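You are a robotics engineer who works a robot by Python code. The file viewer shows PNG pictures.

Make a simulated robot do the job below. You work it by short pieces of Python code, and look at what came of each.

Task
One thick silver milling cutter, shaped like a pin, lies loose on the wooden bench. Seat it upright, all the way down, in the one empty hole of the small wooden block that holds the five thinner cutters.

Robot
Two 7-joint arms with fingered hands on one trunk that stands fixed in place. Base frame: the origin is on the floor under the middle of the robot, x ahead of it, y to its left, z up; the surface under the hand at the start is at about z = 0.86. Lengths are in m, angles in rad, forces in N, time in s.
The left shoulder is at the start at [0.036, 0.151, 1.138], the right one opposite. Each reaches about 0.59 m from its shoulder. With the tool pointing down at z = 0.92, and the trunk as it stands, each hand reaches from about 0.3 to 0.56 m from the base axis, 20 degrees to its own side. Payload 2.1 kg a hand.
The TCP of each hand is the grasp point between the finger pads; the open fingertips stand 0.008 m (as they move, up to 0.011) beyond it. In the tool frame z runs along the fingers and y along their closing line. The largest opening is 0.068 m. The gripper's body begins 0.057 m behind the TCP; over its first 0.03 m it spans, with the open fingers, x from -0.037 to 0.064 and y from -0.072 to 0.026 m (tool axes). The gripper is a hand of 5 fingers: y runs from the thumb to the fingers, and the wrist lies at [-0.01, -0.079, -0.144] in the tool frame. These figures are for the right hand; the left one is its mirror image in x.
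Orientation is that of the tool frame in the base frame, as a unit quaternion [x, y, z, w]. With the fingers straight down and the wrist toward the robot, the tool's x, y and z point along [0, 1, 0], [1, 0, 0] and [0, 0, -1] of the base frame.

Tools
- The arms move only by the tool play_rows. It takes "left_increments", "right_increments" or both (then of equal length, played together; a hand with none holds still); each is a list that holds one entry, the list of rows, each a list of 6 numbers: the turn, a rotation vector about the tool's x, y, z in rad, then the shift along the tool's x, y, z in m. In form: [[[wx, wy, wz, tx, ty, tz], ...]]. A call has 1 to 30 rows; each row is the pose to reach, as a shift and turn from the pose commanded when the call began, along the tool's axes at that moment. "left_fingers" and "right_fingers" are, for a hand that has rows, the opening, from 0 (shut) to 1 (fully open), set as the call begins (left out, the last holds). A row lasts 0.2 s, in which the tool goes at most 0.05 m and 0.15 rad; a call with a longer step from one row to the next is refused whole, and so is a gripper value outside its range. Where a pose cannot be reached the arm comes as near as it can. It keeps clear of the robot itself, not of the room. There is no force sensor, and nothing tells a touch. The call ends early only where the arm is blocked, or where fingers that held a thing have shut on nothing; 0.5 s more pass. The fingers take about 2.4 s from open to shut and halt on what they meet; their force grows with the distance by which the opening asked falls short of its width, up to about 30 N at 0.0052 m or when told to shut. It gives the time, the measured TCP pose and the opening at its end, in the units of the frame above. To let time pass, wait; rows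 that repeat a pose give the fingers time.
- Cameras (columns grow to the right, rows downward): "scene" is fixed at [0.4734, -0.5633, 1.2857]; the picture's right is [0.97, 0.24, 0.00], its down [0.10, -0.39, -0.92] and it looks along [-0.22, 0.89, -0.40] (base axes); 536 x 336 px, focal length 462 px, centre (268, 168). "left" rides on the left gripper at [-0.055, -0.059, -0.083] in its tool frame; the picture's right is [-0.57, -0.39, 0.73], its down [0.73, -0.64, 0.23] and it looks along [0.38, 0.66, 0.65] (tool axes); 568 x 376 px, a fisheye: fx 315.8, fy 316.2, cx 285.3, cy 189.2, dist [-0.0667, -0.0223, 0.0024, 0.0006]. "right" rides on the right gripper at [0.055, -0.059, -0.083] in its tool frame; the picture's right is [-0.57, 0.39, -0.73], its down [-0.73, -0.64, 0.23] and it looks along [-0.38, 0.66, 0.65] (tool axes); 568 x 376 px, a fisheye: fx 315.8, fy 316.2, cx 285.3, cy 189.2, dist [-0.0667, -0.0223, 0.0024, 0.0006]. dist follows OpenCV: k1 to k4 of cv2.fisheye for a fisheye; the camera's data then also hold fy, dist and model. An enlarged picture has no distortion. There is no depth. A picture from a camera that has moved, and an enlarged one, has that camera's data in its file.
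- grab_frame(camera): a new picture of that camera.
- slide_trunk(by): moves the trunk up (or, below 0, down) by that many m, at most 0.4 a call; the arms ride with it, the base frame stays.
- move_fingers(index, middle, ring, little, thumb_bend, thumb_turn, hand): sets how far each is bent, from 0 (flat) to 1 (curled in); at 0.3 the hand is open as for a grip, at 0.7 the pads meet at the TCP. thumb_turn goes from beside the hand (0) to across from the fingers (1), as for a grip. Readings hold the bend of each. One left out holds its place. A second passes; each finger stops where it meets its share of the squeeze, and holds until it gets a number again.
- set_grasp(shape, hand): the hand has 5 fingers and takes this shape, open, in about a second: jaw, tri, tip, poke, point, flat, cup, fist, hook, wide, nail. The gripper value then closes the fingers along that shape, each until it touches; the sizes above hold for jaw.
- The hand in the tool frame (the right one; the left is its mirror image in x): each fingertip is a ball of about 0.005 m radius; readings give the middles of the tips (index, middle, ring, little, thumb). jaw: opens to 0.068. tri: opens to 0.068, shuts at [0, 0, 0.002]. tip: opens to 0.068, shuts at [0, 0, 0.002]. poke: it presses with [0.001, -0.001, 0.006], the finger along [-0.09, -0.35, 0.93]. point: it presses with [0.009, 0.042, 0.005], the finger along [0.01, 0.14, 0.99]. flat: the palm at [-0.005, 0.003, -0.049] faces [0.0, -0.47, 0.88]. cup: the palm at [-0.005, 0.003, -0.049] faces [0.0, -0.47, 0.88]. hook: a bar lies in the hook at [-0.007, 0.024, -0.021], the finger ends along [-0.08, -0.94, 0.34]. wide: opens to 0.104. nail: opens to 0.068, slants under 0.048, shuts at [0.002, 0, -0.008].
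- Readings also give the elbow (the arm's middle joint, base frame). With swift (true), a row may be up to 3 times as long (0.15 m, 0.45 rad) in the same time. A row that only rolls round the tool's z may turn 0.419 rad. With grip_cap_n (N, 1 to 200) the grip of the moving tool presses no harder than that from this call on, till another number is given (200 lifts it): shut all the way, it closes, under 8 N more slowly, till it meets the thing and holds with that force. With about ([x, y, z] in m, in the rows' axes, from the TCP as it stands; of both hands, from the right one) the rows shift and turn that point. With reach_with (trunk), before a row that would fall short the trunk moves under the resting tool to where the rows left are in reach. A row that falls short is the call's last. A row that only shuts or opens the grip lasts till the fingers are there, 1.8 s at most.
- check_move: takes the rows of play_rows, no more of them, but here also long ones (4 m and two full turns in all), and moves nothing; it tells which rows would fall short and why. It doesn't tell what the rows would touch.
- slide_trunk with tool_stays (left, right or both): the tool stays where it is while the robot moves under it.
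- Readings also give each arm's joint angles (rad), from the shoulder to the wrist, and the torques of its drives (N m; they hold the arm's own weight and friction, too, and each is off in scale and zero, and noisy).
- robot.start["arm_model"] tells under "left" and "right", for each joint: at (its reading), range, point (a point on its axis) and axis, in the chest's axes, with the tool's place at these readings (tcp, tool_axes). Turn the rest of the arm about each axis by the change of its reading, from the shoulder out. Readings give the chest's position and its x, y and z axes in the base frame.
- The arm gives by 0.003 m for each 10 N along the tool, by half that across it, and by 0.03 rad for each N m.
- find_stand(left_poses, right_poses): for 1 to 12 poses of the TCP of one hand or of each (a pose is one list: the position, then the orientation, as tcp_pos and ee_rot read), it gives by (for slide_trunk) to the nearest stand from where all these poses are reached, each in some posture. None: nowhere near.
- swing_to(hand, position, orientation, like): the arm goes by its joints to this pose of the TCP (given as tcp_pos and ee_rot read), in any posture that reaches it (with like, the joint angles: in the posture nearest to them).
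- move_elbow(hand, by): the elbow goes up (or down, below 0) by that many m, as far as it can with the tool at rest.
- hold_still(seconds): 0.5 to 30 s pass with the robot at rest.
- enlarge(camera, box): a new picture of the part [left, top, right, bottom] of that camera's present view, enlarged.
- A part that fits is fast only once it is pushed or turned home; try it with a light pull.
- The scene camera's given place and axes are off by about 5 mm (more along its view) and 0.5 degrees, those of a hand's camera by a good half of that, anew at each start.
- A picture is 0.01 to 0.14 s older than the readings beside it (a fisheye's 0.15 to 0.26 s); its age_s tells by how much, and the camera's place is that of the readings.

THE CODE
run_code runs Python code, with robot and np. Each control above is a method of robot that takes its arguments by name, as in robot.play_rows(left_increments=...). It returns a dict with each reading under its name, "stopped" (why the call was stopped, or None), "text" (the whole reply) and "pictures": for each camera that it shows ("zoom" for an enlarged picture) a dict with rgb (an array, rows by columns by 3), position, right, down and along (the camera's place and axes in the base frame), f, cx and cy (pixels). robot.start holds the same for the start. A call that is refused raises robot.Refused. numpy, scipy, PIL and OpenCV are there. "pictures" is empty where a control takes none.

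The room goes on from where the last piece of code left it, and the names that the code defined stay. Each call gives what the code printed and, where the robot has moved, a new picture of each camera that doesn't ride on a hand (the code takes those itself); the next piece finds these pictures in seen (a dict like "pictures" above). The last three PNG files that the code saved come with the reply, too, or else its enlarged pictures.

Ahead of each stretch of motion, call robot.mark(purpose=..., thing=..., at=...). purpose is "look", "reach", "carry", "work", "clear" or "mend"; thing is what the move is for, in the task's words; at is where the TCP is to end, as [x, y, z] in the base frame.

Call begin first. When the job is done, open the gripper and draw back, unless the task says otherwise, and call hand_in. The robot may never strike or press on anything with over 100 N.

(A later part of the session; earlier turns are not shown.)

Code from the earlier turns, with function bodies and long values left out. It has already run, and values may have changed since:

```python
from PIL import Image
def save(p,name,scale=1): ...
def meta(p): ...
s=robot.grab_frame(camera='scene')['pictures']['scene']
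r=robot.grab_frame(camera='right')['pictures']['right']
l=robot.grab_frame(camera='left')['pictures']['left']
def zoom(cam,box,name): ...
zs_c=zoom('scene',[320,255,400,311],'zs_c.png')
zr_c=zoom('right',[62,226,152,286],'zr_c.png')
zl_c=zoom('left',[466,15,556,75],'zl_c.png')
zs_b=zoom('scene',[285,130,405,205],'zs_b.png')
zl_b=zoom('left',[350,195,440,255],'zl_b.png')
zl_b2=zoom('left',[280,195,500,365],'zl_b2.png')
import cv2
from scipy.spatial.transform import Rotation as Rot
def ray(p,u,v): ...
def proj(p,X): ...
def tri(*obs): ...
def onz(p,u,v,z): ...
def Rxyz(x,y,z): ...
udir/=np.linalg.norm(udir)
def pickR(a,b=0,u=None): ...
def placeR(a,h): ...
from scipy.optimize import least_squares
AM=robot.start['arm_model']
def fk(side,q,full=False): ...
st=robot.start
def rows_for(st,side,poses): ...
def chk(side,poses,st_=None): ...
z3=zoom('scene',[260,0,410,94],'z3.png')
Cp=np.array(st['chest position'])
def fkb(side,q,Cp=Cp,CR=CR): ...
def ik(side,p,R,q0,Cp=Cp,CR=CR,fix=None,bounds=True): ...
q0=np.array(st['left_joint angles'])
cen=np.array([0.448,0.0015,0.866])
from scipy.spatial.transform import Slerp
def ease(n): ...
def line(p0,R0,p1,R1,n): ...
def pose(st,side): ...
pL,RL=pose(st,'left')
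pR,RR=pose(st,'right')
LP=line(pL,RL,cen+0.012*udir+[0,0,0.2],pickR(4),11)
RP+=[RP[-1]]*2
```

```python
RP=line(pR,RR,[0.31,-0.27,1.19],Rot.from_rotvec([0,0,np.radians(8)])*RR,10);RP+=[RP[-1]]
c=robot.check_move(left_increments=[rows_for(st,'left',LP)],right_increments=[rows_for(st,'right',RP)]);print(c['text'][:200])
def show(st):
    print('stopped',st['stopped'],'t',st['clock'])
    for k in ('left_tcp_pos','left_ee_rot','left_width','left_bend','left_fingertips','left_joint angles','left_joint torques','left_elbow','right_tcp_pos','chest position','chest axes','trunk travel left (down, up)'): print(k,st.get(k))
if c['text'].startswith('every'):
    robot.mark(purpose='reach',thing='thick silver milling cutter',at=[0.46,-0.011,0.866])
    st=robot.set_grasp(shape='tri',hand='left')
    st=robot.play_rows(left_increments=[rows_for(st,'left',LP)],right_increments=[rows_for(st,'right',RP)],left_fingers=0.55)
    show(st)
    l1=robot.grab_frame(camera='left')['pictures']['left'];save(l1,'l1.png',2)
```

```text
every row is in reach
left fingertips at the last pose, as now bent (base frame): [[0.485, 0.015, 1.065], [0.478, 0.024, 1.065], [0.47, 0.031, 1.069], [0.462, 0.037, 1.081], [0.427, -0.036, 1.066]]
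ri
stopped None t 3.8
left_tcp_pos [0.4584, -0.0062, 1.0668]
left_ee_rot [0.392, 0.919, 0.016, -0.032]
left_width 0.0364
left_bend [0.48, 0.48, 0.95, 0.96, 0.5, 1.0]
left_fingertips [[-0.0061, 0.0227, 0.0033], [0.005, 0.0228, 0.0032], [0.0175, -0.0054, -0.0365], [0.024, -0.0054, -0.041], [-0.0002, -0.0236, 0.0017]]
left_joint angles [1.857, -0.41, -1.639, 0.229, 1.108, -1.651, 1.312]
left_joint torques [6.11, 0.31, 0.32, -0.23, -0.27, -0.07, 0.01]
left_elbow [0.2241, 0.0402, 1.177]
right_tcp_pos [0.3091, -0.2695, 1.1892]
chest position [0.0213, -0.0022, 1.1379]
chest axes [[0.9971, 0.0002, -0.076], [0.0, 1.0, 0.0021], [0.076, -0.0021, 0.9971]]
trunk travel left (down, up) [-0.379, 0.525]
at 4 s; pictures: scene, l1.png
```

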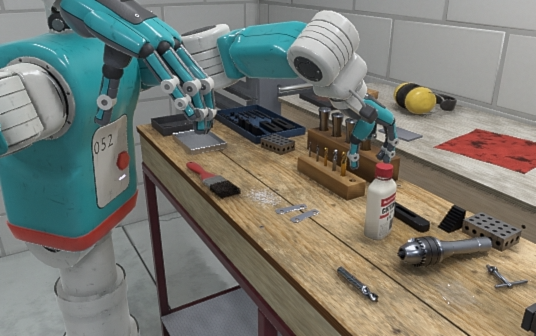

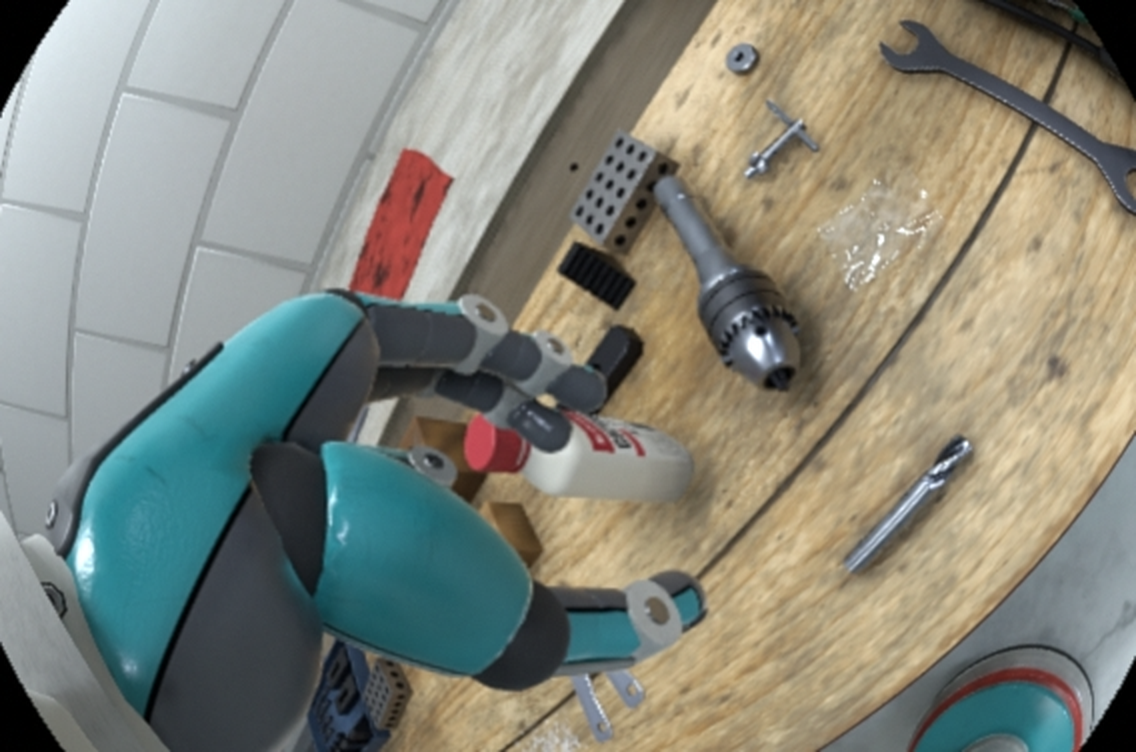

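```python
views={}
def zoom_at(cam,X,half,name,base=None):
    base=base or robot.grab_frame(camera=cam)['pictures'][cam]
    u,v=proj(base,X);H,W=base['rgb'].shape[:2]
    hv=half*(336/536) if cam=='scene' else half
    u=np.clip(u,half,W-half);v=np.clip(v,hv,H-hv)
    p=robot.enlarge(camera=cam,box=[int(round(u-half)),int(round(v-hv)),int(round(u+half)),int(round(v+hv))])['pictures']['zoom']
    p['tcp']=pose(st,'left');p['cam']=cam;views[name]=p;save(p,name+'.png');print(name,p['f'],p['cx'],p['cy']);return p
a1=zoom_at('left',cen,42,'a1')
st=robot.slide_trunk(by=-0.12);show(st)
a2=zoom_at('left',cen,75,'a2')
l2=robot.grab_frame(camera='left')['pictures']['left'];save(l2,'l2.png',2)
```

```text
a1 1161.0 -515.8 -86.1
stopped None t 5.7
left_tcp_pos [0.4547, -0.0055, 0.9493]
left_ee_rot [0.391, 0.92, 0.016, -0.031]
left_width 0.0364
left_bend [0.48, 0.48, 0.95, 0.96, 0.5, 1.0]
left_fingertips [[-0.0061, 0.0227, 0.0033], [0.005, 0.0228, 0.0032], [0.0175, -0.0054, -0.0365], [0.024, -0.0054, -0.041], [-0.0002, -0.0236, 0.0017]]
left_joint angles [1.609, -0.318, -0.717, 0.747, 0.058, -2.005, 1.236]
left_joint torques [6.05, -0.84, 0.47, 1.1, -0.1, 0.09, 0.01]
left_elbow [0.2515, 0.0666, 1.0188]
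right_tcp_pos [0.3083, -0.2736, 1.0697]
chest position [0.0338, -0.0032, 1.0193]
chest axes [[0.9908, 0.0003, -0.135], [0.0, 1.0, 0.0023], [0.135, -0.0023, 0.9908]]
trunk travel left (down, up) [-0.259, 0.645]
a2 828.2 -94.2 8.1
at 6 s; pictures: scene, a1.png, a2.png, l2.png
```

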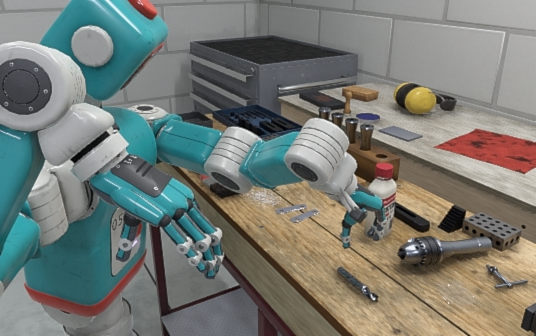

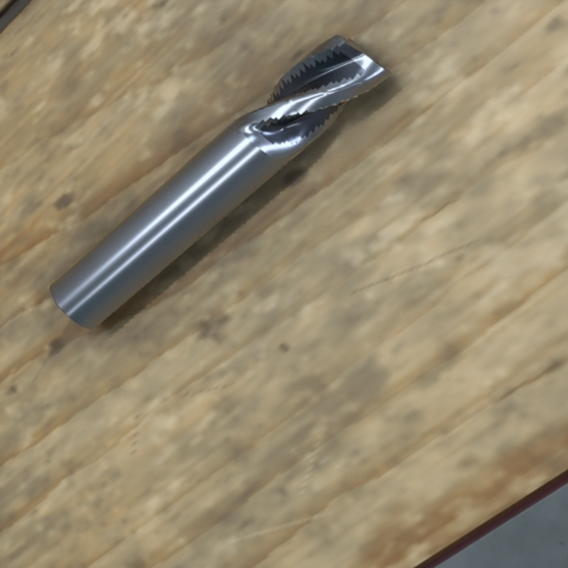

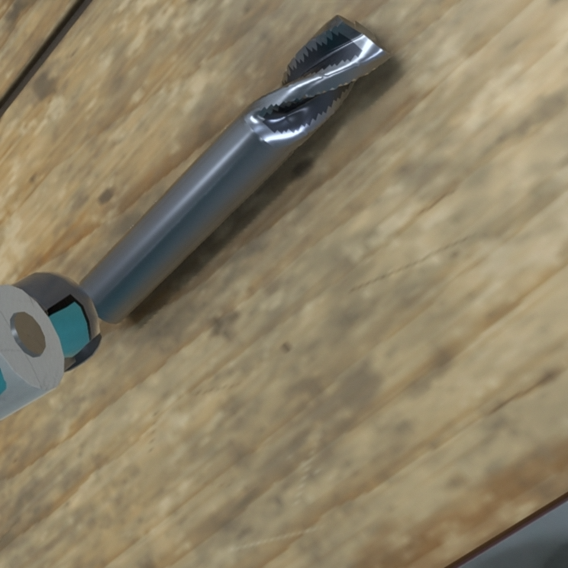

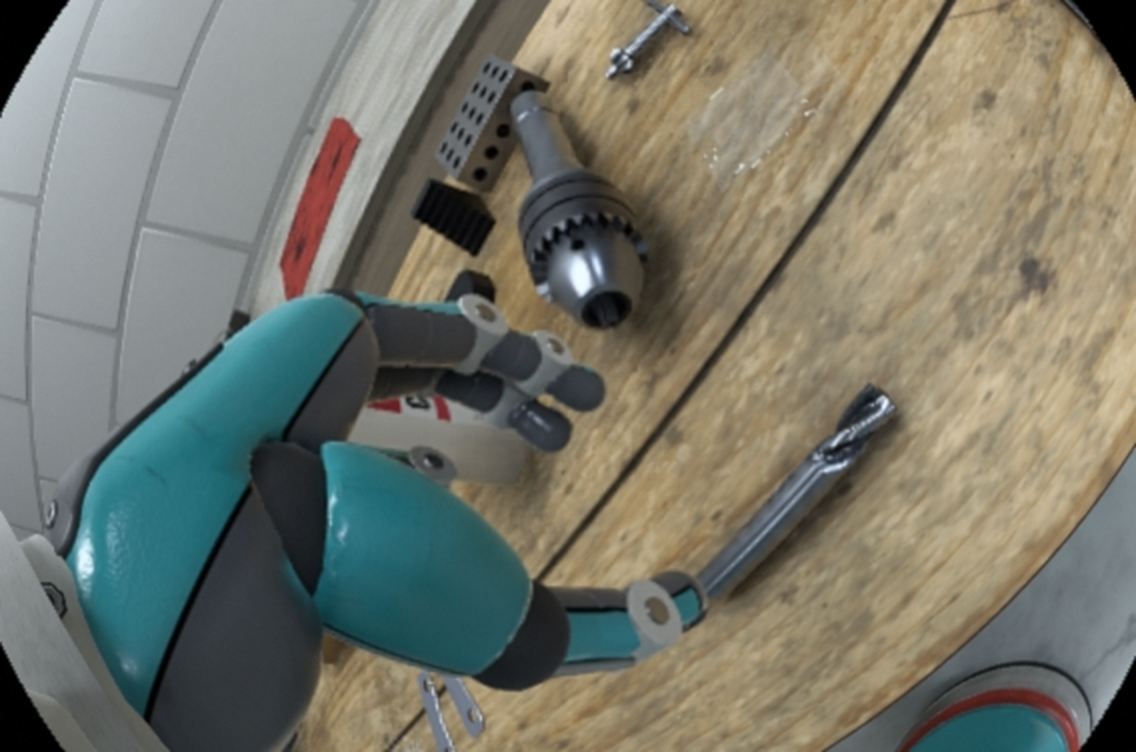

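```python
pL,RL=pose(st,'left')
f2=zoom_at('left',pL,85,'f2')
sf2=zoom_at('scene',pL+[0.01,0,0.01],45,'sf2')
sc2=zoom_at('scene',cen+[0.05,0.02,0],100,'sc2')
for t in st['left_fingertips']: print(proj(f2,RL.apply(t)+pL),proj(sf2,RL.apply(t)+pL))
print(RL.inv().apply(f2['position']-pL),RL.inv().apply(np.array([f2['right'],f2['down'],f2['along']])))
for v in (a1,):
    p_,R_=v['tcp'];print(R_.inv().apply(v['position']-p_),R_.inv().apply(np.array([v['right'],v['down'],v['along']])))
p_,R_=pose(robot.start,'left');v=l;print(R_.inv().apply(v['position']-p_),R_.inv().apply(np.array([v['right'],v['down'],v['along']])))
print('spot',tri((a1,284,347),(a2,286,347)),tri((a1,284,347),(a2,286,347),(zr_c,262,369)))
print('spot',tri((a1,64,201),(a2,106,195)),tri((a1,64,201),(a2,106,195),(zr_c,210,202)))
print('tip',tri((a1,364,55),(a2,363,36)))
```

```text
f2 921.3 231.1 68.3
sf2 2748.9 -291.8 -195.3
sc2 1237.0 -34.8 -114.2
[248.4199 104.0155] [310.371  198.9827]
[203.9748 158.2782] [279.5732 174.1869]
[-52.3358 372.6628] [170.0578  34.9296]
[-121.8941  410.7528] [154.4623   4.8781]
[376.6645 423.105 ] [137.4421 234.3448]
[-0.0574 -0.0594 -0.0834] [[-0.5653 -0.3866  0.7287]
 [ 0.7335 -0.6397  0.2296]
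 [ 0.3773  0.6643  0.6452]]
[-0.055  -0.0593 -0.0827] [[-0.5687 -0.3845  0.7271]
 [ 0.7315 -0.6406  0.2335]
 [ 0.376   0.6647  0.6456]]
[-0.0558 -0.0583 -0.0837] [[-0.5652 -0.386   0.7291]
 [ 0.7344 -0.6381  0.2314]
 [ 0.3758  0.6662  0.6441]]
spot (array([ 0.4266, -0.0026,  0.8476]), [0.0018, 0.0018]) (array([ 0.4236, -0.0053,  0.8503]), [0.0056, 0.002, 0.0076])
spot (array([0.4535, 0.0425, 0.8496]), [0.0008, 0.0008]) (array([0.4495, 0.0385, 0.8533]), [0.0052, 0.0033, 0.0085])
tip (array([ 0.4905, -0.0182,  0.8437]), [0.0002, 0.0002])
at 6 s; pictures: f2.png, sf2.png, sc2.png
```

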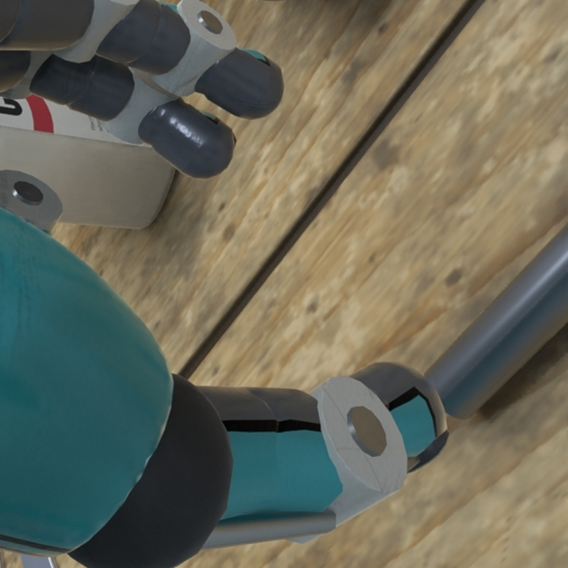

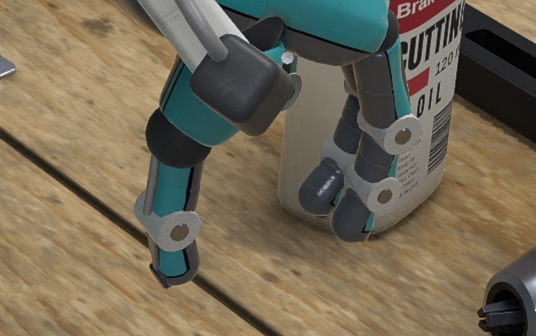

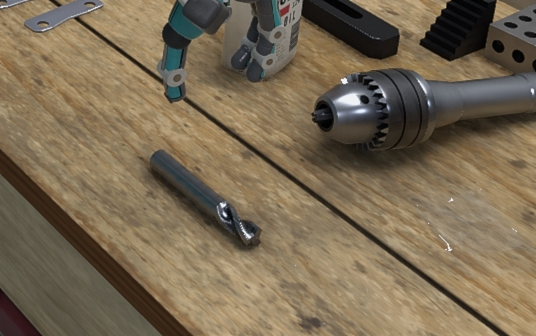

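```python
def projN(p,X):
    d=X-p['position'];c=np.stack([d@p['right'],d@p['down'],d@p['along']],-1)
    if p.get('model')=='fisheye':
        r_=np.hypot(c[...,0],c[...,1])+1e-12; th=np.arctan2(r_,c[...,2]); k=p['dist']
        td=th*(1+k[0]*th**2+k[1]*th**4+k[2]*th**6+k[3]*th**8)
        return np.stack([p['cx']+p['f']*td*c[...,0]/r_,p['cy']+p['fy']*td*c[...,1]/r_],-1)
    return np.stack([p['cx']+p['f']*c[...,0]/c[...,2],p['cy']+p['f']*c[...,1]/c[...,2]],-1)
def ortho(p,x0,y0,n,res,z):
    xs=x0+(np.arange(n)-(n-1)/2)*res;ys=y0-(np.arange(n)-(n-1)/2)*res
    X=np.stack([*np.meshgrid(xs,ys),np.full((n,n),z)],-1);uv=projN(p,X).astype(np.float32)
    return cv2.remap(np.asarray(p['rgb']).astype(np.uint8),uv[...,0],uv[...,1],cv2.INTER_LINEAR)
b2=zoom_at('left',[0.55,0.0,0.855],110,'b2')
ims=[ortho(p,0.48,0.03,440,0.0005,0.854) for p in (a1,a2,b2,zr_c,zl_c,sc2)]
Image.fromarray(np.vstack([np.hstack(ims[:3]),np.hstack(ims[3:])])).save('o.png')
ims=[ortho(p,0.48,0.1,500,0.001,0.854) for p in (l,l1,l2,r,s,zl_b2)]
Image.fromarray(np.vstack([np.hstack(ims[:3]),np.hstack(ims[3:])])).save('o2.png')
```

```text
b2 439.4 -16.5 489.3
at 6 s; pictures: b2.png, o.png, o2.png
```

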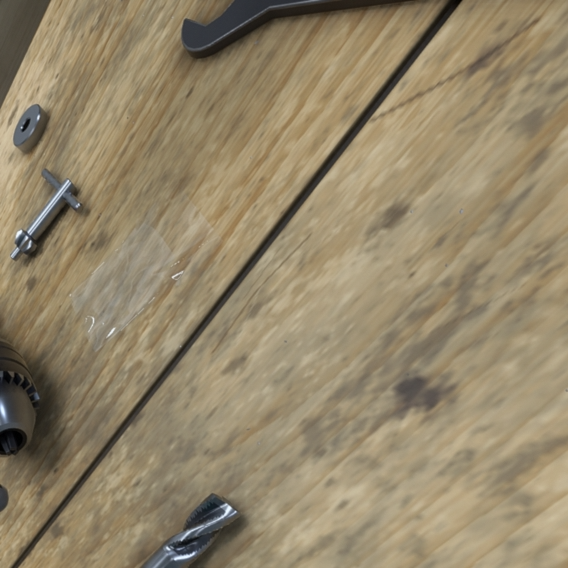

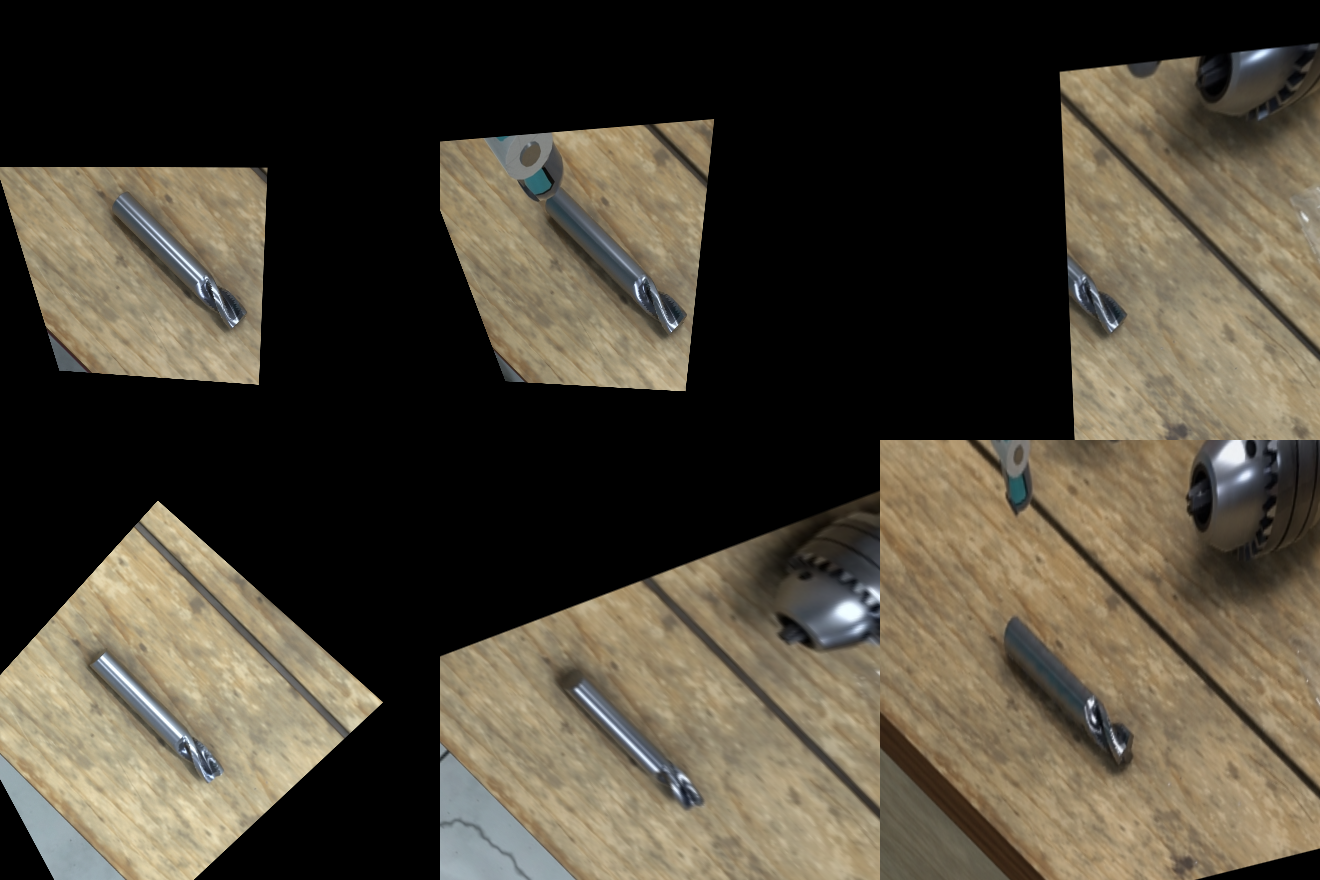

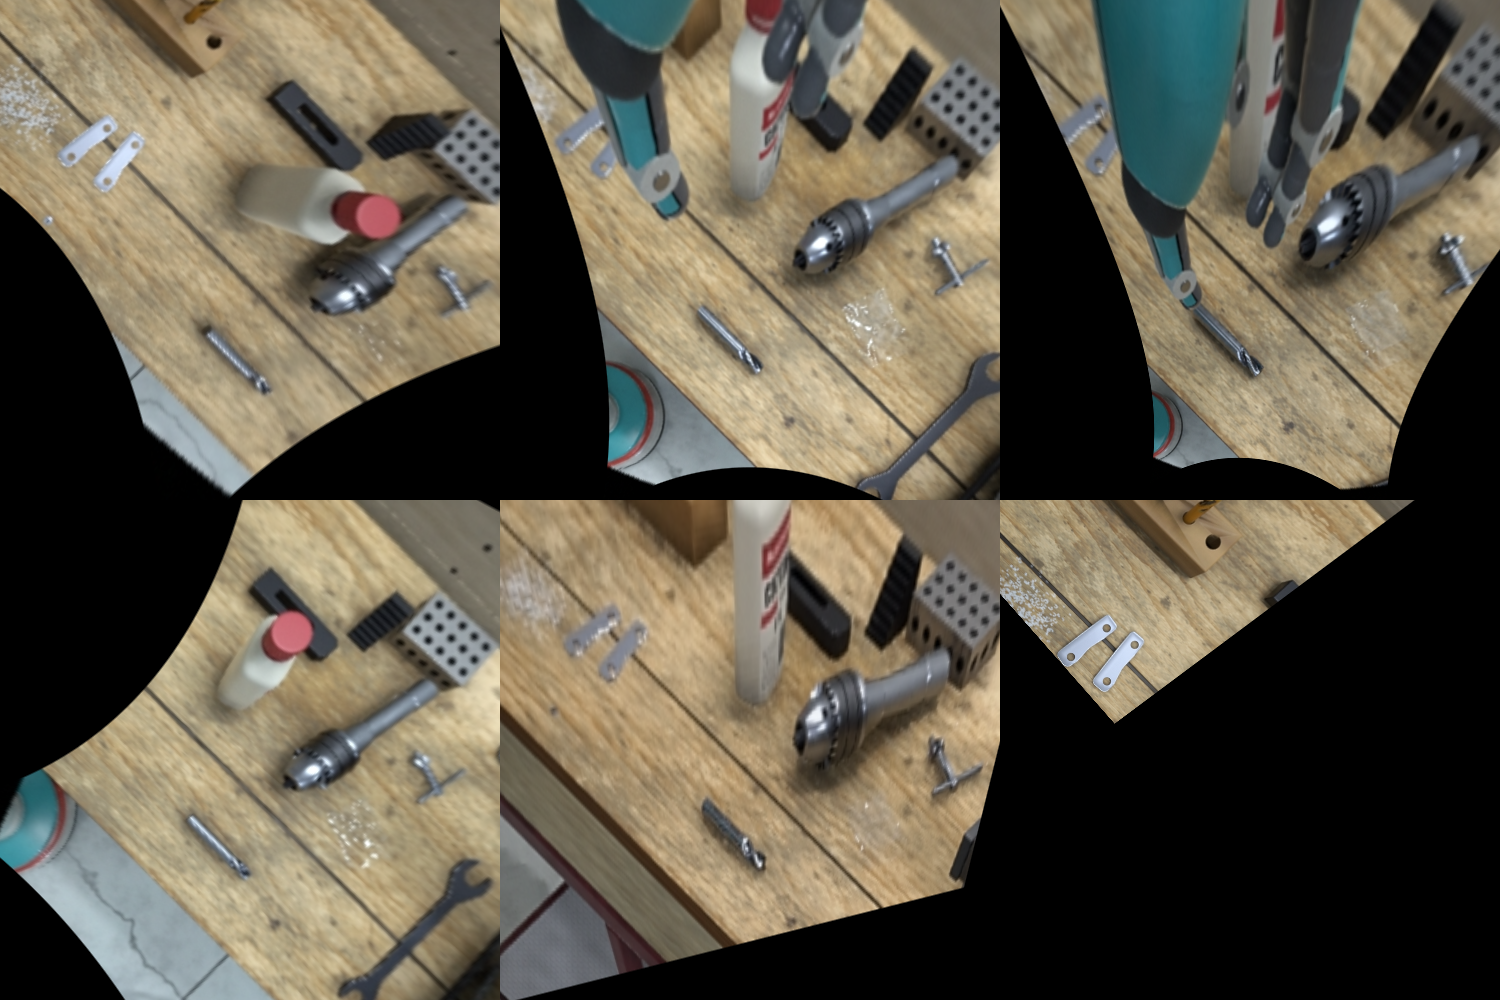

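```python
def camR(p):
    M=np.array([p['right'],p['down'],p['along']]).T;U,_,Vt=np.linalg.svd(M);return Rot.from_matrix(U@Vt)
stations={} # name -> dict(side,tcp,campose)
def add_station(name,side,tcp,p): stations[name]=dict(side=side,tcp=tcp,cp=np.array(p['position']),cR=camR(p))
add_station('L0','left',pose(robot.start,'left'),l);add_station('L1','left',a1['tcp'],a1);add_station('L2','left',a2['tcp'],a2);add_station('R0','right',pose(robot.start,'right'),r)
S0=(np.array(s['position']),camR(s))
for p in (l,zl_c,zl_b,zl_b2):p['st']='L0'
for p in (l1,a1):p['st']='L1'
for p in (l2,a2,b2,f2):p['st']='L2'
for p in (r,zr_c):p['st']='R0'
sc3=zoom_at('scene',[0.34,0.2,0.855],70,'sc3')
for p in (s,zs_c,zs_b,sc2,sf2,z3,sc3):p['st']='S'
Mp={'left':np.array([-0.055,-0.059,-0.083]),'right':np.array([0.055,-0.059,-0.083])}
def mk(a):
    U,_,Vt=np.linalg.svd(np.array(a).T);return Rot.from_matrix(U@Vt)
MR={'left':mk([[-0.5661,-0.3863,0.7282],[0.7332,-0.6397,0.2307],[0.3766,0.6645,0.6454]]),'right':mk([[-0.5661,0.3863,-0.7282],[-0.7332,-0.6397,0.2307],[-0.3766,0.6645,0.6454]])}
def unpack(x):
    o={'z':x[0],'S':(S0[0]+x[1:4],Rot.from_rotvec(x[4:7])*S0[1])}
    o['Mleft']=(Mp['left']+x[7:10],Rot.from_rotvec(x[10:13])*MR['left']);o['Mright']=(Mp['right']+x[13:16],Rot.from_rotvec(x[16:19])*MR['right'])
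    for i,(k,v) in enumerate(stations.items()):
        d=x[19+6*i:25+6*i];T=(v['tcp'][0]+d[:3],Rot.from_rotvec(d[3:])*v['tcp'][1]);M=o['M'+v['side']]
        o['T'+k]=T;o[k]=(T[0]+T[1].apply(M[0]),T[1]*M[1])
    return o
def fixed(p,o=None):
    o=o or SOL;P,R=o[p['st']];M=R.as_matrix();q=dict(p);q.update(position=P,right=M[:,0],down=M[:,1],along=M[:,2]);return q
def hp(im):
    g=cv2.cvtColor(im,cv2.COLOR_RGB2GRAY).astype(np.float32);return cv2.GaussianBlur(g,(0,0),1.0)-cv2.GaussianBlur(g,(0,0),7)
def camray(p,u,v):
    o,d=ray(p,u,v);return camR(p).inv().apply(d)
def match(pa,pb,z,sr=36,c=(0.48,0.1),n=1000,res=0.0006,w=20,th=0.72):
    A=ortho(pa,*c,n,res,z);B=ortho(pb,*c,n,res,z)
    def wood(im):
        im=im.astype(float);return (im[...,0]>1.15*im[...,2])&(im[...,0]>30)&(im[...,0]<1.5*im[...,1])
    ma,mb=wood(A),wood(B);va,vb=A.sum(2)>0,B.sum(2)>0;ga,gb=hp(A),hp(B);out=[]
    for i in range(w+sr,n-w-sr,30):
        for j in range(w+sr,n-w-sr,30):
            if ma[i-w:i+w,j-w:j+w].mean()<0.97 or not va[i-w-6:i+w+6,j-w-6:j+w+6].all() or not vb[i,j]: continue
            m=cv2.matchTemplate(gb[i-w-sr:i+w+sr,j-w-sr:j+w+sr],ga[i-w:i+w,j-w:j+w],cv2.TM_CCOEFF_NORMED)
            y,x=np.unravel_index(m.argmax(),m.shape)
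            if m[y,x]<th or min(y,x)==0 or max(y,x)==2*sr: continue
            ii,jj=i+y-sr,j+x-sr
            if mb[ii-w:ii+w,jj-w:jj+w].mean()<0.97 or not vb[max(ii-w-6,0):ii+w+6,max(jj-w-6,0):jj+w+6].all(): continue
            dx=0.5*(m[y,x-1]-m[y,x+1])/(m[y,x-1]-2*m[y,x]+m[y,x+1]);dy=0.5*(m[y-1,x]-m[y+1,x])/(m[y-1,x]-2*m[y,x]+m[y+1,x])
            W=lambda i,j:np.array([c[0]+(j-0.5-(n-1)/2)*res,c[1]-(i-0.5-(n-1)/2)*res,z])
            out.append(np.r_[camray(pa,*proj(pa,W(i,j))),camray(pb,*proj(pb,W(ii+dy,jj+dx)))])
    return (pa['st'],pb['st'],np.array(out).reshape(-1,6))
MT=[]
import itertools
for grp in ([a1,a2,b2,f2,zr_c,zl_c,zl_b2,sc2,sc3,zs_c],[l,l1,l2,r]):
    for pa,pb in itertools.combinations(grp,2):
        if pa['st']!=pb['st']:
            m=match(pa,pb,0.854)
            if len(m[2])>=3: MT.append(m)
print([(a,b,len(m)) for a,b,m in MT])
ft=st['left_fingertips'];ft0=robot.start
FT=[(f2,'L2',ft[0],(249,86),3),(f2,'L2',ft[1],(202,146),3),(f2,'L2',ft[4],(392,414),6),
    (sf2,'L2',ft[0],(352,221),3),(sf2,'L2',ft[1],(318,196),3),(sf2,'L2',ft[4],(176,262),4),
    (z3,'R0',ft0['right_fingertips'][4],(215,249),3),(z3,'L0',ft0['left_fingertips'][4],(82,197),3)]
EXTRA=[]
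def resid(x,parts=False):
    o=unpack(x);E=[]
    for a,b,m in MT:
        X=[]
        for k,d in ((a,m[:,:3]),(b,m[:,3:])):
            P,R=o[k];D=R.apply(d);X.append(P[:2]+D[:,:2]*((o['z']-P[2])/D[:,2])[:,None])
        e=((X[0]-X[1])/0.0004);nn=np.linalg.norm(e,axis=1,keepdims=True)+1e-9
        E.append((e*np.sqrt(np.log1p(nn**2))/nn).ravel() if ROB else (e/np.sqrt(np.sqrt(1+nn**2))).ravel())
    F=[(proj(fixed(p,o),o['T'+k][0]+o['T'+k][1].apply(t))-uv)/sg for p,k,t,uv,sg in FT]
    Pr=[x[1:4]/0.005,x[4:7]/0.008,x[7:10]/0.003,x[10:13]/0.005,x[13:16]/0.003,x[16:19]/0.005]
    for i,(k,v) in enumerate(stations.items()):
        d=x[19+6*i:25+6*i];T=o['T'+k]
        Pr+=[d[:3]/0.001,d[3:]/0.003,(T[0]+T[1].apply(Mp[v['side']])-v['cp'])/0.001,(T[1]*MR[v['side']]*v['cR'].inv()).as_rotvec()/0.003]
    if parts: return E,F,Pr
    return np.concatenate(E+F+Pr)
def solve(x0=None):
    global ROB,SOL,XS
    x=np.zeros(19+6*len(stations));x[0]=0.854
    if x0 is not None: x[:len(x0)]=x0
    for ROB in (False,True):
        o=least_squares(resid,x,x_scale=0.001);x=o.x
    XS=x;SOL=unpack(x);sd=np.sqrt(np.diag(np.linalg.inv(o.jac.T@o.jac)))
    E,F,Pr=resid(x,True)
    print('z',x[0],sd[0],'\nscene',x[1:7],'\nleft',x[7:13],sd[7:13],'\nright',x[13:19]);print(x[19:].reshape(-1,6))
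    print([round(float(np.median(abs(e))),2) for e in E]);print(np.array(F).T)
solve()
```

```text
sc3 1762.4 153.5 -7.6
[('L1', 'L2', 9), ('L1', 'R0', 10), ('L1', 'L0', 10), ('L1', 'S', 10), ('L1', 'S', 6), ('L2', 'R0', 13), ('L2', 'L0', 13), ('L2', 'S', 15), ('L2', 'S', 12), ('L2', 'R0', 6), ('L2', 'L0', 58), ('L2', 'S', 52), ('L2', 'S', 11), ('L2', 'R0', 4), ('L2', 'L0', 3), ('L2', 'S', 16), ('L2', 'S', 3), ('L2', 'S', 8), ('R0', 'L0', 19), ('R0', 'S', 20), ('R0', 'S', 12), ('L0', 'S', 49), ('L0', 'S', 10), ('L0', 'S', 20), ('L0', 'L1', 169), ('L0', 'L2', 100), ('L0', 'R0', 186), ('L1', 'L2', 139), ('L1', 'R0', 204), ('L2', 'R0', 104)]
z 0.8618266604128526 0.000762194486400483 
scene [-0.0029  0.0054  0.0021  0.0005  0.0023  0.0097] 
left [ 0.0009  0.0018  0.0026  0.009   0.0041 -0.0021] [0.0005 0.0005 0.0006 0.0012 0.0012 0.0024] 
right [-0.0011  0.0065  0.0019 -0.0052 -0.0018 -0.0006]
[[ 0.0012 -0.0006 -0.0001 -0.0016 -0.0026 -0.0003]
 [-0.0011 -0.0017  0.0004 -0.003   0.0027 -0.001 ]
 [ 0.0002  0.0007  0.0002  0.0031  0.0009  0.003 ]
 [-0.     -0.0001 -0.0002 -0.0008  0.      0.0002]]
[0.37, 0.65, 0.5, 0.31, 0.32, 0.59, 0.59, 0.3, 0.38, 0.67, 0.37, 0.39, 0.62, 0.46, 0.65, 0.52, 1.51, 0.36, 0.88, 0.69, 0.43, 0.41, 0.74, 0.21, 0.51, 0.65, 0.62, 0.34, 0.36, 0.45]
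[[ 0.2144  0.5647 -0.9516 -0.7744  0.1122 -0.1241 -0.4536 -0.1639]
 [-0.0218 -1.1224  0.2133  0.6537  0.5073 -0.7267 -0.0843 -0.7075]]
at 6 s; pictures: sc3.png
```

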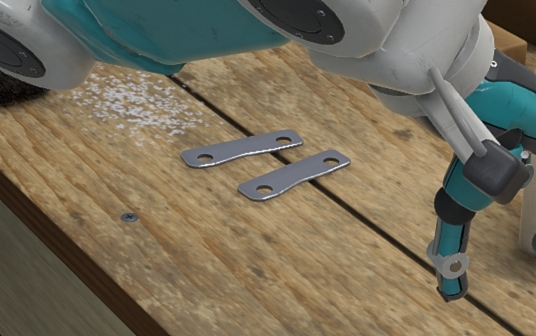

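```python
def T(*obs): return tri(*[(fixed(p),u,v) for p,u,v in obs])
hole=T((zs_b,300,227),(zl_b,262.5,254));print('hole',hole)
print('gold base',T((zs_b,259,204),(zl_b,254,393)))
print('gold tip',T((zs_b,264,102),(zl_b,128,368)))
print('corner top near',T((zs_b,279,256),(zl_b,373,188)))
print('corner bottom near',T((zs_b,278,315),(zl_b,439,216)))
print('corner top far',T((zs_b,360,229),(zl_b,173,189)))
print('cap',T((zs_b,444,161),(r,50.5,101),(l,401,70.5)))
E0=T((zs_c,146,88),(zr_c,153,276),(zl_c,216,527),(a1,75,306));E1=T((zs_c,363,267),(zr_c,478,245),(zl_c,207,449),(a1,364,55),(a2,363,36))
print(E0,E1,np.linalg.norm(E0[0]-E1[0]));E0=E0[0];E1=E1[0]
u_=(E1-E0)/np.linalg.norm(E1-E0);print(u_)
def ldist(p,u,v,P,d):
    o,r_=ray(p,u,v);n=np.cross(r_,d);n/=np.linalg.norm(n);return (P-o)@n
for p,pts in ((a1,[(51,287),(101,323),(232,124),(282,167)]),(a2,[(229,127),(279,170),(84,281),(127,317)]),(zr_c,[(157,256),(156,297),(386,233),(388,271)])):
    print([round(ldist(fixed(p),*q,E0,u_),4) for q in pts])
hz=hole[0][2];print([np.linalg.norm(onz(fixed(zl_b),*q,hz)-hole[0]) for q in ((233,254),(292,254),(263,223),(262,286))])
print('flute start',(onz(fixed(a1),262,140,0.872)-E0)@u_)
cen=(E0+E1)/2;print(cen, SOL['TL2'][0],pose(st,'left')[0])
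udir=u_*[1,1,0];udir/=np.linalg.norm(udir)
for s_ in (0.012,0.016,0.02):
  for a in (5,10,15,20):
    print(s_,a,chk('left',[(cen+s_*udir+[0,0,0.03],pickR(a)),(cen+s_*udir+[0,0,0.003],pickR(a))])[:230])
```

```text
hole (array([0.4201, 0.2983, 0.8952]), [0.0002, 0.0002])
gold base (array([0.3994, 0.3195, 0.8949]), [0.0003, 0.0003])
gold tip (array([0.3987, 0.319 , 0.9457]), [0.0001, 0.0001])
corner top near (array([0.4141, 0.2721, 0.8926]), [0.0004, 0.0004])
corner bottom near (array([0.4142, 0.2722, 0.8626]), [0.0011, 0.0011])
corner top far (array([0.4463, 0.304 , 0.8946]), [0.0003, 0.0003])
cap (array([0.4786, 0.1638, 0.9889]), [0.0006, 0.001, 0.0009])
(array([0.4276, 0.0307, 0.8681]), [0.0003, 0.0001, 0.0003, 0.0002]) (array([ 0.4836, -0.0253,  0.868 ]), [0.0002, 0.002, 0.0014, 0.0004, 0.0006]) 0.0792346270010886
[ 0.7071 -0.7071 -0.0009]
[np.float64(0.0058), np.float64(-0.0057), np.float64(0.006), np.float64(-0.0055)]
[np.float64(0.006), np.float64(-0.0059), np.float64(0.0056), np.float64(-0.0057)]
[np.float64(0.0051), np.float64(-0.0056), np.float64(0.0058), np.float64(-0.0055)]
[np.float64(0.006542817159570104), np.float64(0.006857985522267146), np.float64(0.006619374808307649), np.float64(0.007031674867535611)]
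flute start 0.05479618484053715
[0.4556 0.0027 0.8681] [ 0.4549 -0.0048  0.9495] [ 0.4547 -0.0055  0.9493]
0.012 5 every row is in reach
0.012 10 left hand would fall short: row 1, 2 (row 1: joint 2 at its end (1 is at the shoulder); short by 0.015 m and 0.035 rad; no clear posture reaches the last pose from here; it does with the tool turned by [-0.192, -0.192, 0.0] rad ab
0.012 15 left hand would fall short: row 1, 2 (row 1: joint 2 at its end (1 is at the shoulder); short by 0.03 m and 0.122 rad; no clear posture reaches the last pose from here; it does with the tool turned by [-0.017, -0.524, -0.087] rad 
0.012 20 left hand would fall short: row 1, 2 (row 1: joint 2 at its end (1 is at the shoulder); short by 0.037 m and 0.192 rad; no clear posture reaches the last pose from here; it does with the tool turned by [-0.017, -0.506, -0.122] rad
0.016 5 every row is in reach
0.016 10 left hand would fall short: row 1, 2 (row 1: joint 2 at its end (1 is at the shoulder); short by 0.022 m and 0.052 rad; no clear posture reaches the last pose from here; it does with the tool turned by [0.0, -0.524, -0.07] rad abo
0.016 15 left hand would fall short: row 1, 2 (row 1: joint 2 at its end (1 is at the shoulder); short by 0.033 m and 0.122 rad; no clear posture reaches the last pose from here; it does with the tool turned by [-0.017, -0.524, -0.087] rad
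0.016 20 left hand would fall short: row 1, 2 (row 1: joint 2 at its end (1 is at the shoulder); short by 0.038 m and 0.209 rad; no clear posture reaches the last pose from here; it does with the tool turned by [-0.017, -0.506, -0.122] rad
0.02 5 left hand would fall short: row 2 (row 2: joint 2 at its end (1 is at the shoulder); short by 0.009 m and 0.0 rad; another posture of the arm reaches the last pose; with reach_with the robot looks for a place from which the rows a
0.02 10 left hand would fall short: row 1, 2 (row 1: joint 2 at its end (1 is at the shoulder); short by 0.027 m and 0.052 rad; no clear posture reaches the last pose from here; it does with the tool turned by [0.0, -0.524, -0.07] rad abo
0.02 15 left hand would fall short: row 1, 2 (row 1: joint 2 at its end (1 is at the shoulder); short by 0.036 m and 0.14 rad; no clear posture reaches the last pose from here; it does with the tool turned by [-0.017, -0.524, -0.087] rad 
0.02 20 left hand would fall short: row 1, 2 (row 1: joint 2 at its end (1 is at the shoulder); short by 0.04 m and 0.209 rad; no clear posture reaches the last pose from here; it does with the tool turned by [-0.367, -0.367, 0.0] rad abo
at 6 s; pictures: scene
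```

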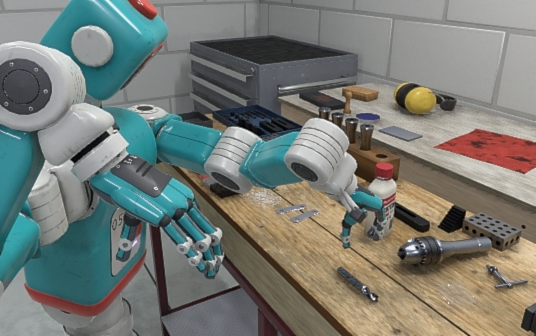

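```python
G=cen+0.013*udir;G[2]=0.8712;GR=pickR(5,3)
def rows_from(T0,poses):
    p0,R0=T0
    return [list(map(float,np.r_[(R0.inv()*R).as_rotvec(),R0.inv().apply(np.array(p)-p0)])) for p,R in poses]
T0=SOL['TL2'];P=[]
sl=Slerp([0,1],Rot.concatenate([T0[1],GR]))
for t in (0.15,0.37,0.6,0.78,0.9,0.97,1.0):
    k=min(1,t/0.7);p=T0[0]+(G-T0[0])*np.array([k,k,t]);P.append((p,sl(k)))
rows=rows_from(T0,P);c=robot.check_move(left_increments=[rows]);print(c['text'])
if c['text'].startswith('every'):
    robot.mark(purpose='reach',thing='thick silver milling cutter',at=[float(v) for v in G])
    st=robot.play_rows(left_increments=[rows],left_fingers=0.4);show(st)
    print(G)
    f3=zoom_at('left',G,100,'f3');sf3=zoom_at('scene',G+[0,0,0.005],45,'sf3')
```

```text
every row is in reach
left fingertips at the last pose, as now bent (base frame): [[0.483, 0.007, 0.867], [0.475, 0.015, 0.868], [0.448, 0.0, 0.906], [0.443, 0.004, 0.912], [0.446, -0.022, 0.866]]
stopped None t 7.6
left_tcp_pos [0.4655, -0.0078, 0.8698]
left_ee_rot [0.385, 0.921, 0.038, -0.03]
left_width 0.0264
left_bend [0.54, 0.54, 0.95, 0.96, 0.55, 1.0]
left_fingertips [[-0.0049, 0.0172, 0.0018], [0.0061, 0.0179, 0.0023], [0.0175, -0.0054, -0.0365], [0.0241, -0.0052, -0.0402], [0.0002, -0.0191, 0.0029]]
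left_joint angles [1.511, -0.281, -1.082, 0.656, 0.314, -1.794, 1.454]
left_joint torques [5.72, -0.17, 1.03, 0.39, -0.1, 0.01, -0.09]
left_elbow [0.252, 0.0671, 0.9891]
right_tcp_pos [0.3085, -0.2737, 1.0692]
chest position [0.0338, -0.0032, 1.0195]
chest axes [[0.9909, 0.0003, -0.1349], [0.0, 1.0, 0.0023], [0.1349, -0.0023, 0.9909]]
trunk travel left (down, up) [-0.259, 0.645]
[ 0.4648 -0.0065  0.8712]
f3 756.7 253.4 103.3
sf3 2720.9 -256.6 -489.3
at 8 s; pictures: scene, f3.png, sf3.png
```

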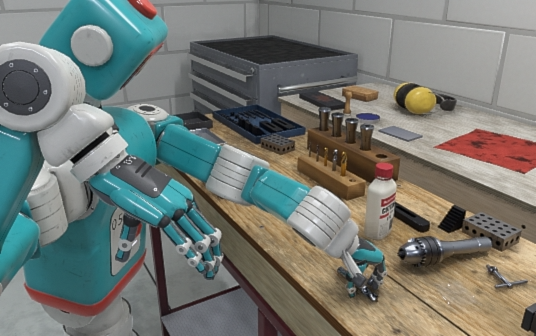

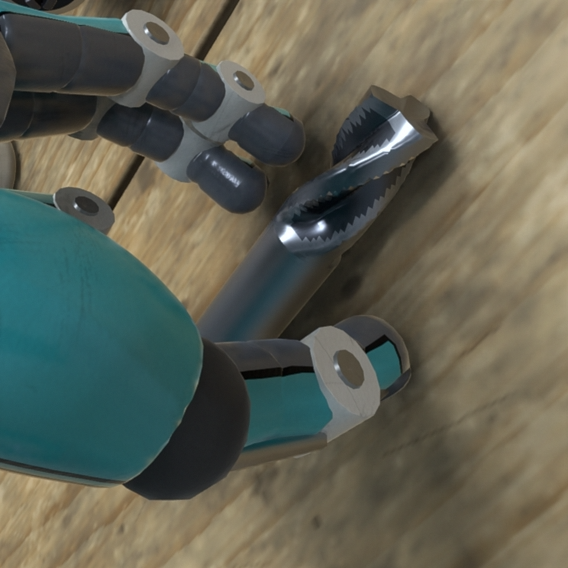

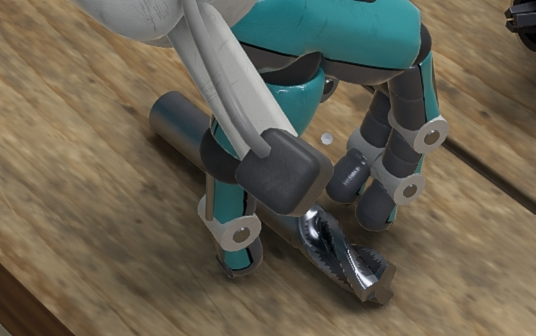

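```python
add_station('L3','left',f3['tcp'],f3);f3['st']='L3';sf3['st']='S'
b3=zoom_at('left',[0.5,-0.03,0.862],110,'b3');b3['st']='L3'
def addm(pa,pbs,**k):
    for pb in pbs:
        m=match(fixed(pa),fixed(pb),SOL['z'],**k)
        print(len(m[2]),end=' ')
        if len(m[2])>=3: MT.append(m)
XS=np.r_[XS,np.zeros(6)];SOL=unpack(XS)
for pa in (f3,b3): addm(pa,[a1,a2,b2,sc2,zs_c],sr=20,c=(0.49,-0.01),n=700,res=0.0003,w=24)
ft=st['left_fingertips']
FT+=[(f3,'L3',ft[0],(277,138),3),(f3,'L3',ft[1],(240,187),3),(sf3,'L3',ft[0],(375,212),3),(sf3,'L3',ft[1],(343,186),3),(sf3,'L3',ft[4],(240,256),4)]
solve(XS)
T3=SOL['TL3'];print(T3[0],(GR.inv()*T3[1]).as_rotvec())
nd=np.array([0.7071,0.7071,0])
for i in (0,1,4):
    X=T3[0]+T3[1].apply(ft[i]);print((X-cen)@udir,(X-cen)@nd,X[2]-SOL['z'])
```

```text
b3 613.6 60.4 389.2
7 10 4 11 9 4 5 78 90 12 z 0.8609962606784507 0.0006417360323067659 
scene [-0.0027  0.0041  0.0026  0.0002  0.0028  0.0095] 
left [ 0.0011  0.0016  0.0022  0.008   0.0047 -0.0028] [0.0005 0.0005 0.0006 0.0011 0.0011 0.0023] 
right [-0.0008  0.0063  0.0018 -0.0053 -0.0017 -0.0004]
[[ 0.0009 -0.0003 -0.0004 -0.002  -0.0017 -0.0012]
 [-0.0007 -0.0018 -0.0001 -0.0041  0.003  -0.002 ]
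 [ 0.0006  0.0006 -0.0006  0.0019  0.0012  0.002 ]
 [-0.     -0.     -0.0002 -0.0008 -0.      0.0001]
 [-0.0006 -0.0003  0.001   0.0024 -0.0007  0.0026]]
[0.38, 0.65, 0.5, 0.35, 0.29, 0.6, 0.59, 0.33, 0.35, 0.68, 0.37, 0.37, 0.63, 0.47, 0.65, 0.5, 1.5, 0.36, 0.88, 0.69, 0.44, 0.41, 0.72, 0.24, 0.51, 0.67, 0.6, 0.35, 0.36, 0.45, 0.26, 0.17, 0.26, 0.22, 0.34, 0.43, 0.33, 0.17, 0.17, 0.32]
[[ 1.2374  1.5924 -0.4359 -0.4593  0.4551  0.2012 -0.4884 -0.2366 -0.9584 -1.0962 -1.541  -0.2947 -0.1826]
 [-0.7331 -1.8638 -0.3909  1.263   1.1333 -0.3195 -0.0133 -0.5278  1.3104 -0.1253 -1.0792 -1.3844 -0.6141]]
[ 0.4649 -0.0081  0.8708] [ 0.0026 -0.0015  0.0061]
0.019001430499015596 0.016241769048240207 0.008413596045899863
0.008003334635845225 0.016984129171890395 0.008894538090485127
0.01361229931223901 -0.019950245943054886 0.0059707291682729036
at 8 s; pictures: b3.png
```

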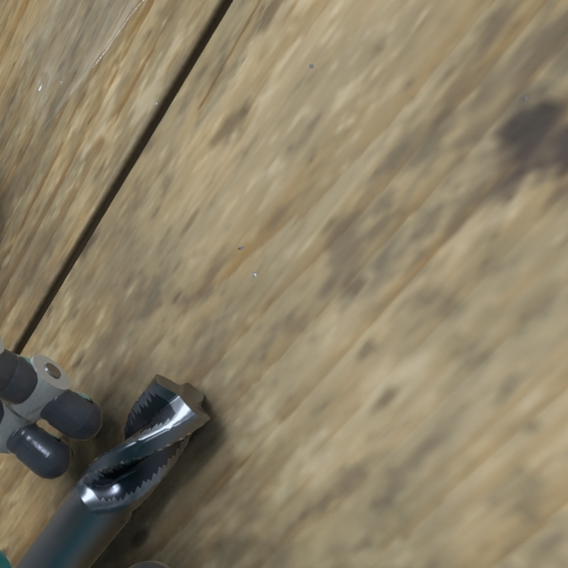

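```python
row=[0,0,0,0.001,0.0012,0.0011]
st=robot.play_rows(left_increments=[[row]*4],left_fingers=0.0,grip_cap_n=20);show(st)
f4=zoom_at('left',G,100,'f4');sf4=zoom_at('scene',G+[0,0,0.005],45,'sf4')
```

```text
stopped None t 8.9
left_tcp_pos [0.4651, -0.006, 0.869]
left_ee_rot [0.385, 0.922, 0.037, -0.03]
left_width 0.0041
left_bend [0.67, 0.67, 0.95, 0.96, 0.68, 1.0]
left_fingertips [[-0.0058, 0.0078, 0.0026], [0.0066, 0.0066, 0.0027], [0.0167, -0.0057, -0.0373], [0.024, -0.0055, -0.041], [0.0009, -0.0107, 0.0025]]
left_joint angles [1.508, -0.271, -1.079, 0.674, 0.314, -1.799, 1.454]
left_joint torques [4.94, 0.45, 0.63, 0.49, -0.17, -0.13, -0.01]
left_elbow [0.252, 0.0693, 0.9899]
right_tcp_pos [0.3095, -0.2736, 1.0707]
chest position [0.0333, -0.0034, 1.0195]
chest axes [[0.9909, 0.0003, -0.1344], [0.0, 1.0, 0.0024], [0.1344, -0.0024, 0.9909]]
trunk travel left (down, up) [-0.259, 0.645]
f4 754.5 243.9 99.9
sf4 2720.9 -256.6 -489.3
at 9 s; pictures: scene, f4.png, sf4.png
```

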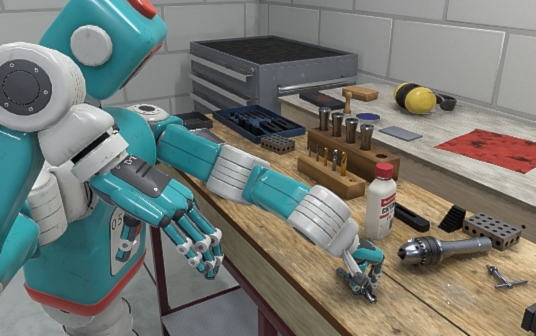

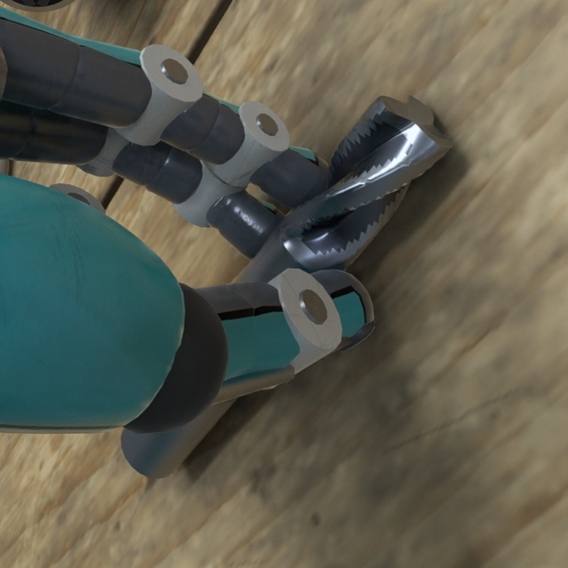

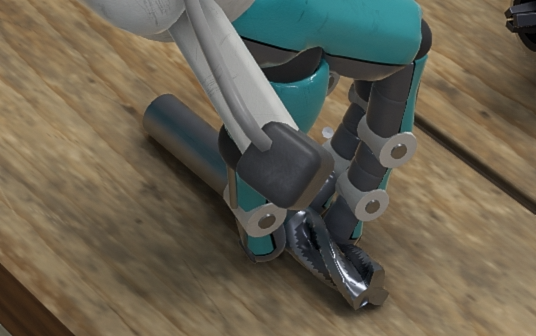

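```python
robot.mark(purpose='carry',thing='thick silver milling cutter',at=[0.42,0.298,0.925])
T0=pose(st,'left')
P=[(T0[0]+np.array(d),T0[1]) for d in ([0,0,0.005],[0,0,0.014],[-0.002,0.002,0.028],[-0.006,0.005,0.045],[-0.011,0.009,0.062],[-0.014,0.012,0.072])]
rows=rows_from(T0,P);c=robot.check_move(left_increments=[rows]);print(c['text'][:200])
if c['text'].startswith('every'):
    st=robot.play_rows(left_increments=[rows]);show(st)
    pL,RL=pose(st,'left')
    f5=zoom_at('left',pL,100,'f5');sf5=zoom_at('scene',pL+[0,0,0.0],45,'sf5')
```

```text
every row is in reach
left fingertips at the last pose, as now bent (base frame): [[0.457, 0.01, 0.937], [0.449, 0.017, 0.938], [0.434, 0.013, 0.978], [0.429, 0.018, 0.983], [0.44, 0.001, 0.937]]
stopped None t 11.2
left_tcp_pos [0.4476, 0.0085, 0.9404]
left_ee_rot [0.384, 0.922, 0.038, -0.029]
left_width 0.0024
left_bend [0.68, 0.67, 1.0, 1.0, 0.67, 1.0]
left_fingertips [[-0.0057, 0.0069, 0.002], [0.0066, 0.0066, 0.0027], [0.0158, -0.0059, -0.0426], [0.0237, -0.0051, -0.0443], [0.0005, -0.0092, 0.0021]]
left_joint angles [1.768, -0.087, -1.325, 0.969, 0.773, -1.981, 1.573]
left_joint torques [6.45, -0.08, 1.73, 0.12, -0.23, -0.09, -0.01]
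left_elbow [0.2629, 0.1076, 1.0372]
right_tcp_pos [0.3095, -0.2735, 1.0707]
chest position [0.034, -0.0029, 1.0195]
chest axes [[0.9908, 0.0003, -0.1351], [0.0, 1.0, 0.0019], [0.1351, -0.0019, 0.9908]]
trunk travel left (down, up) [-0.259, 0.645]
f5 752.7 231.1 99.2
sf5 2748.9 -214.4 -225.1
at 11 s; pictures: scene, f5.png, sf5.png
```

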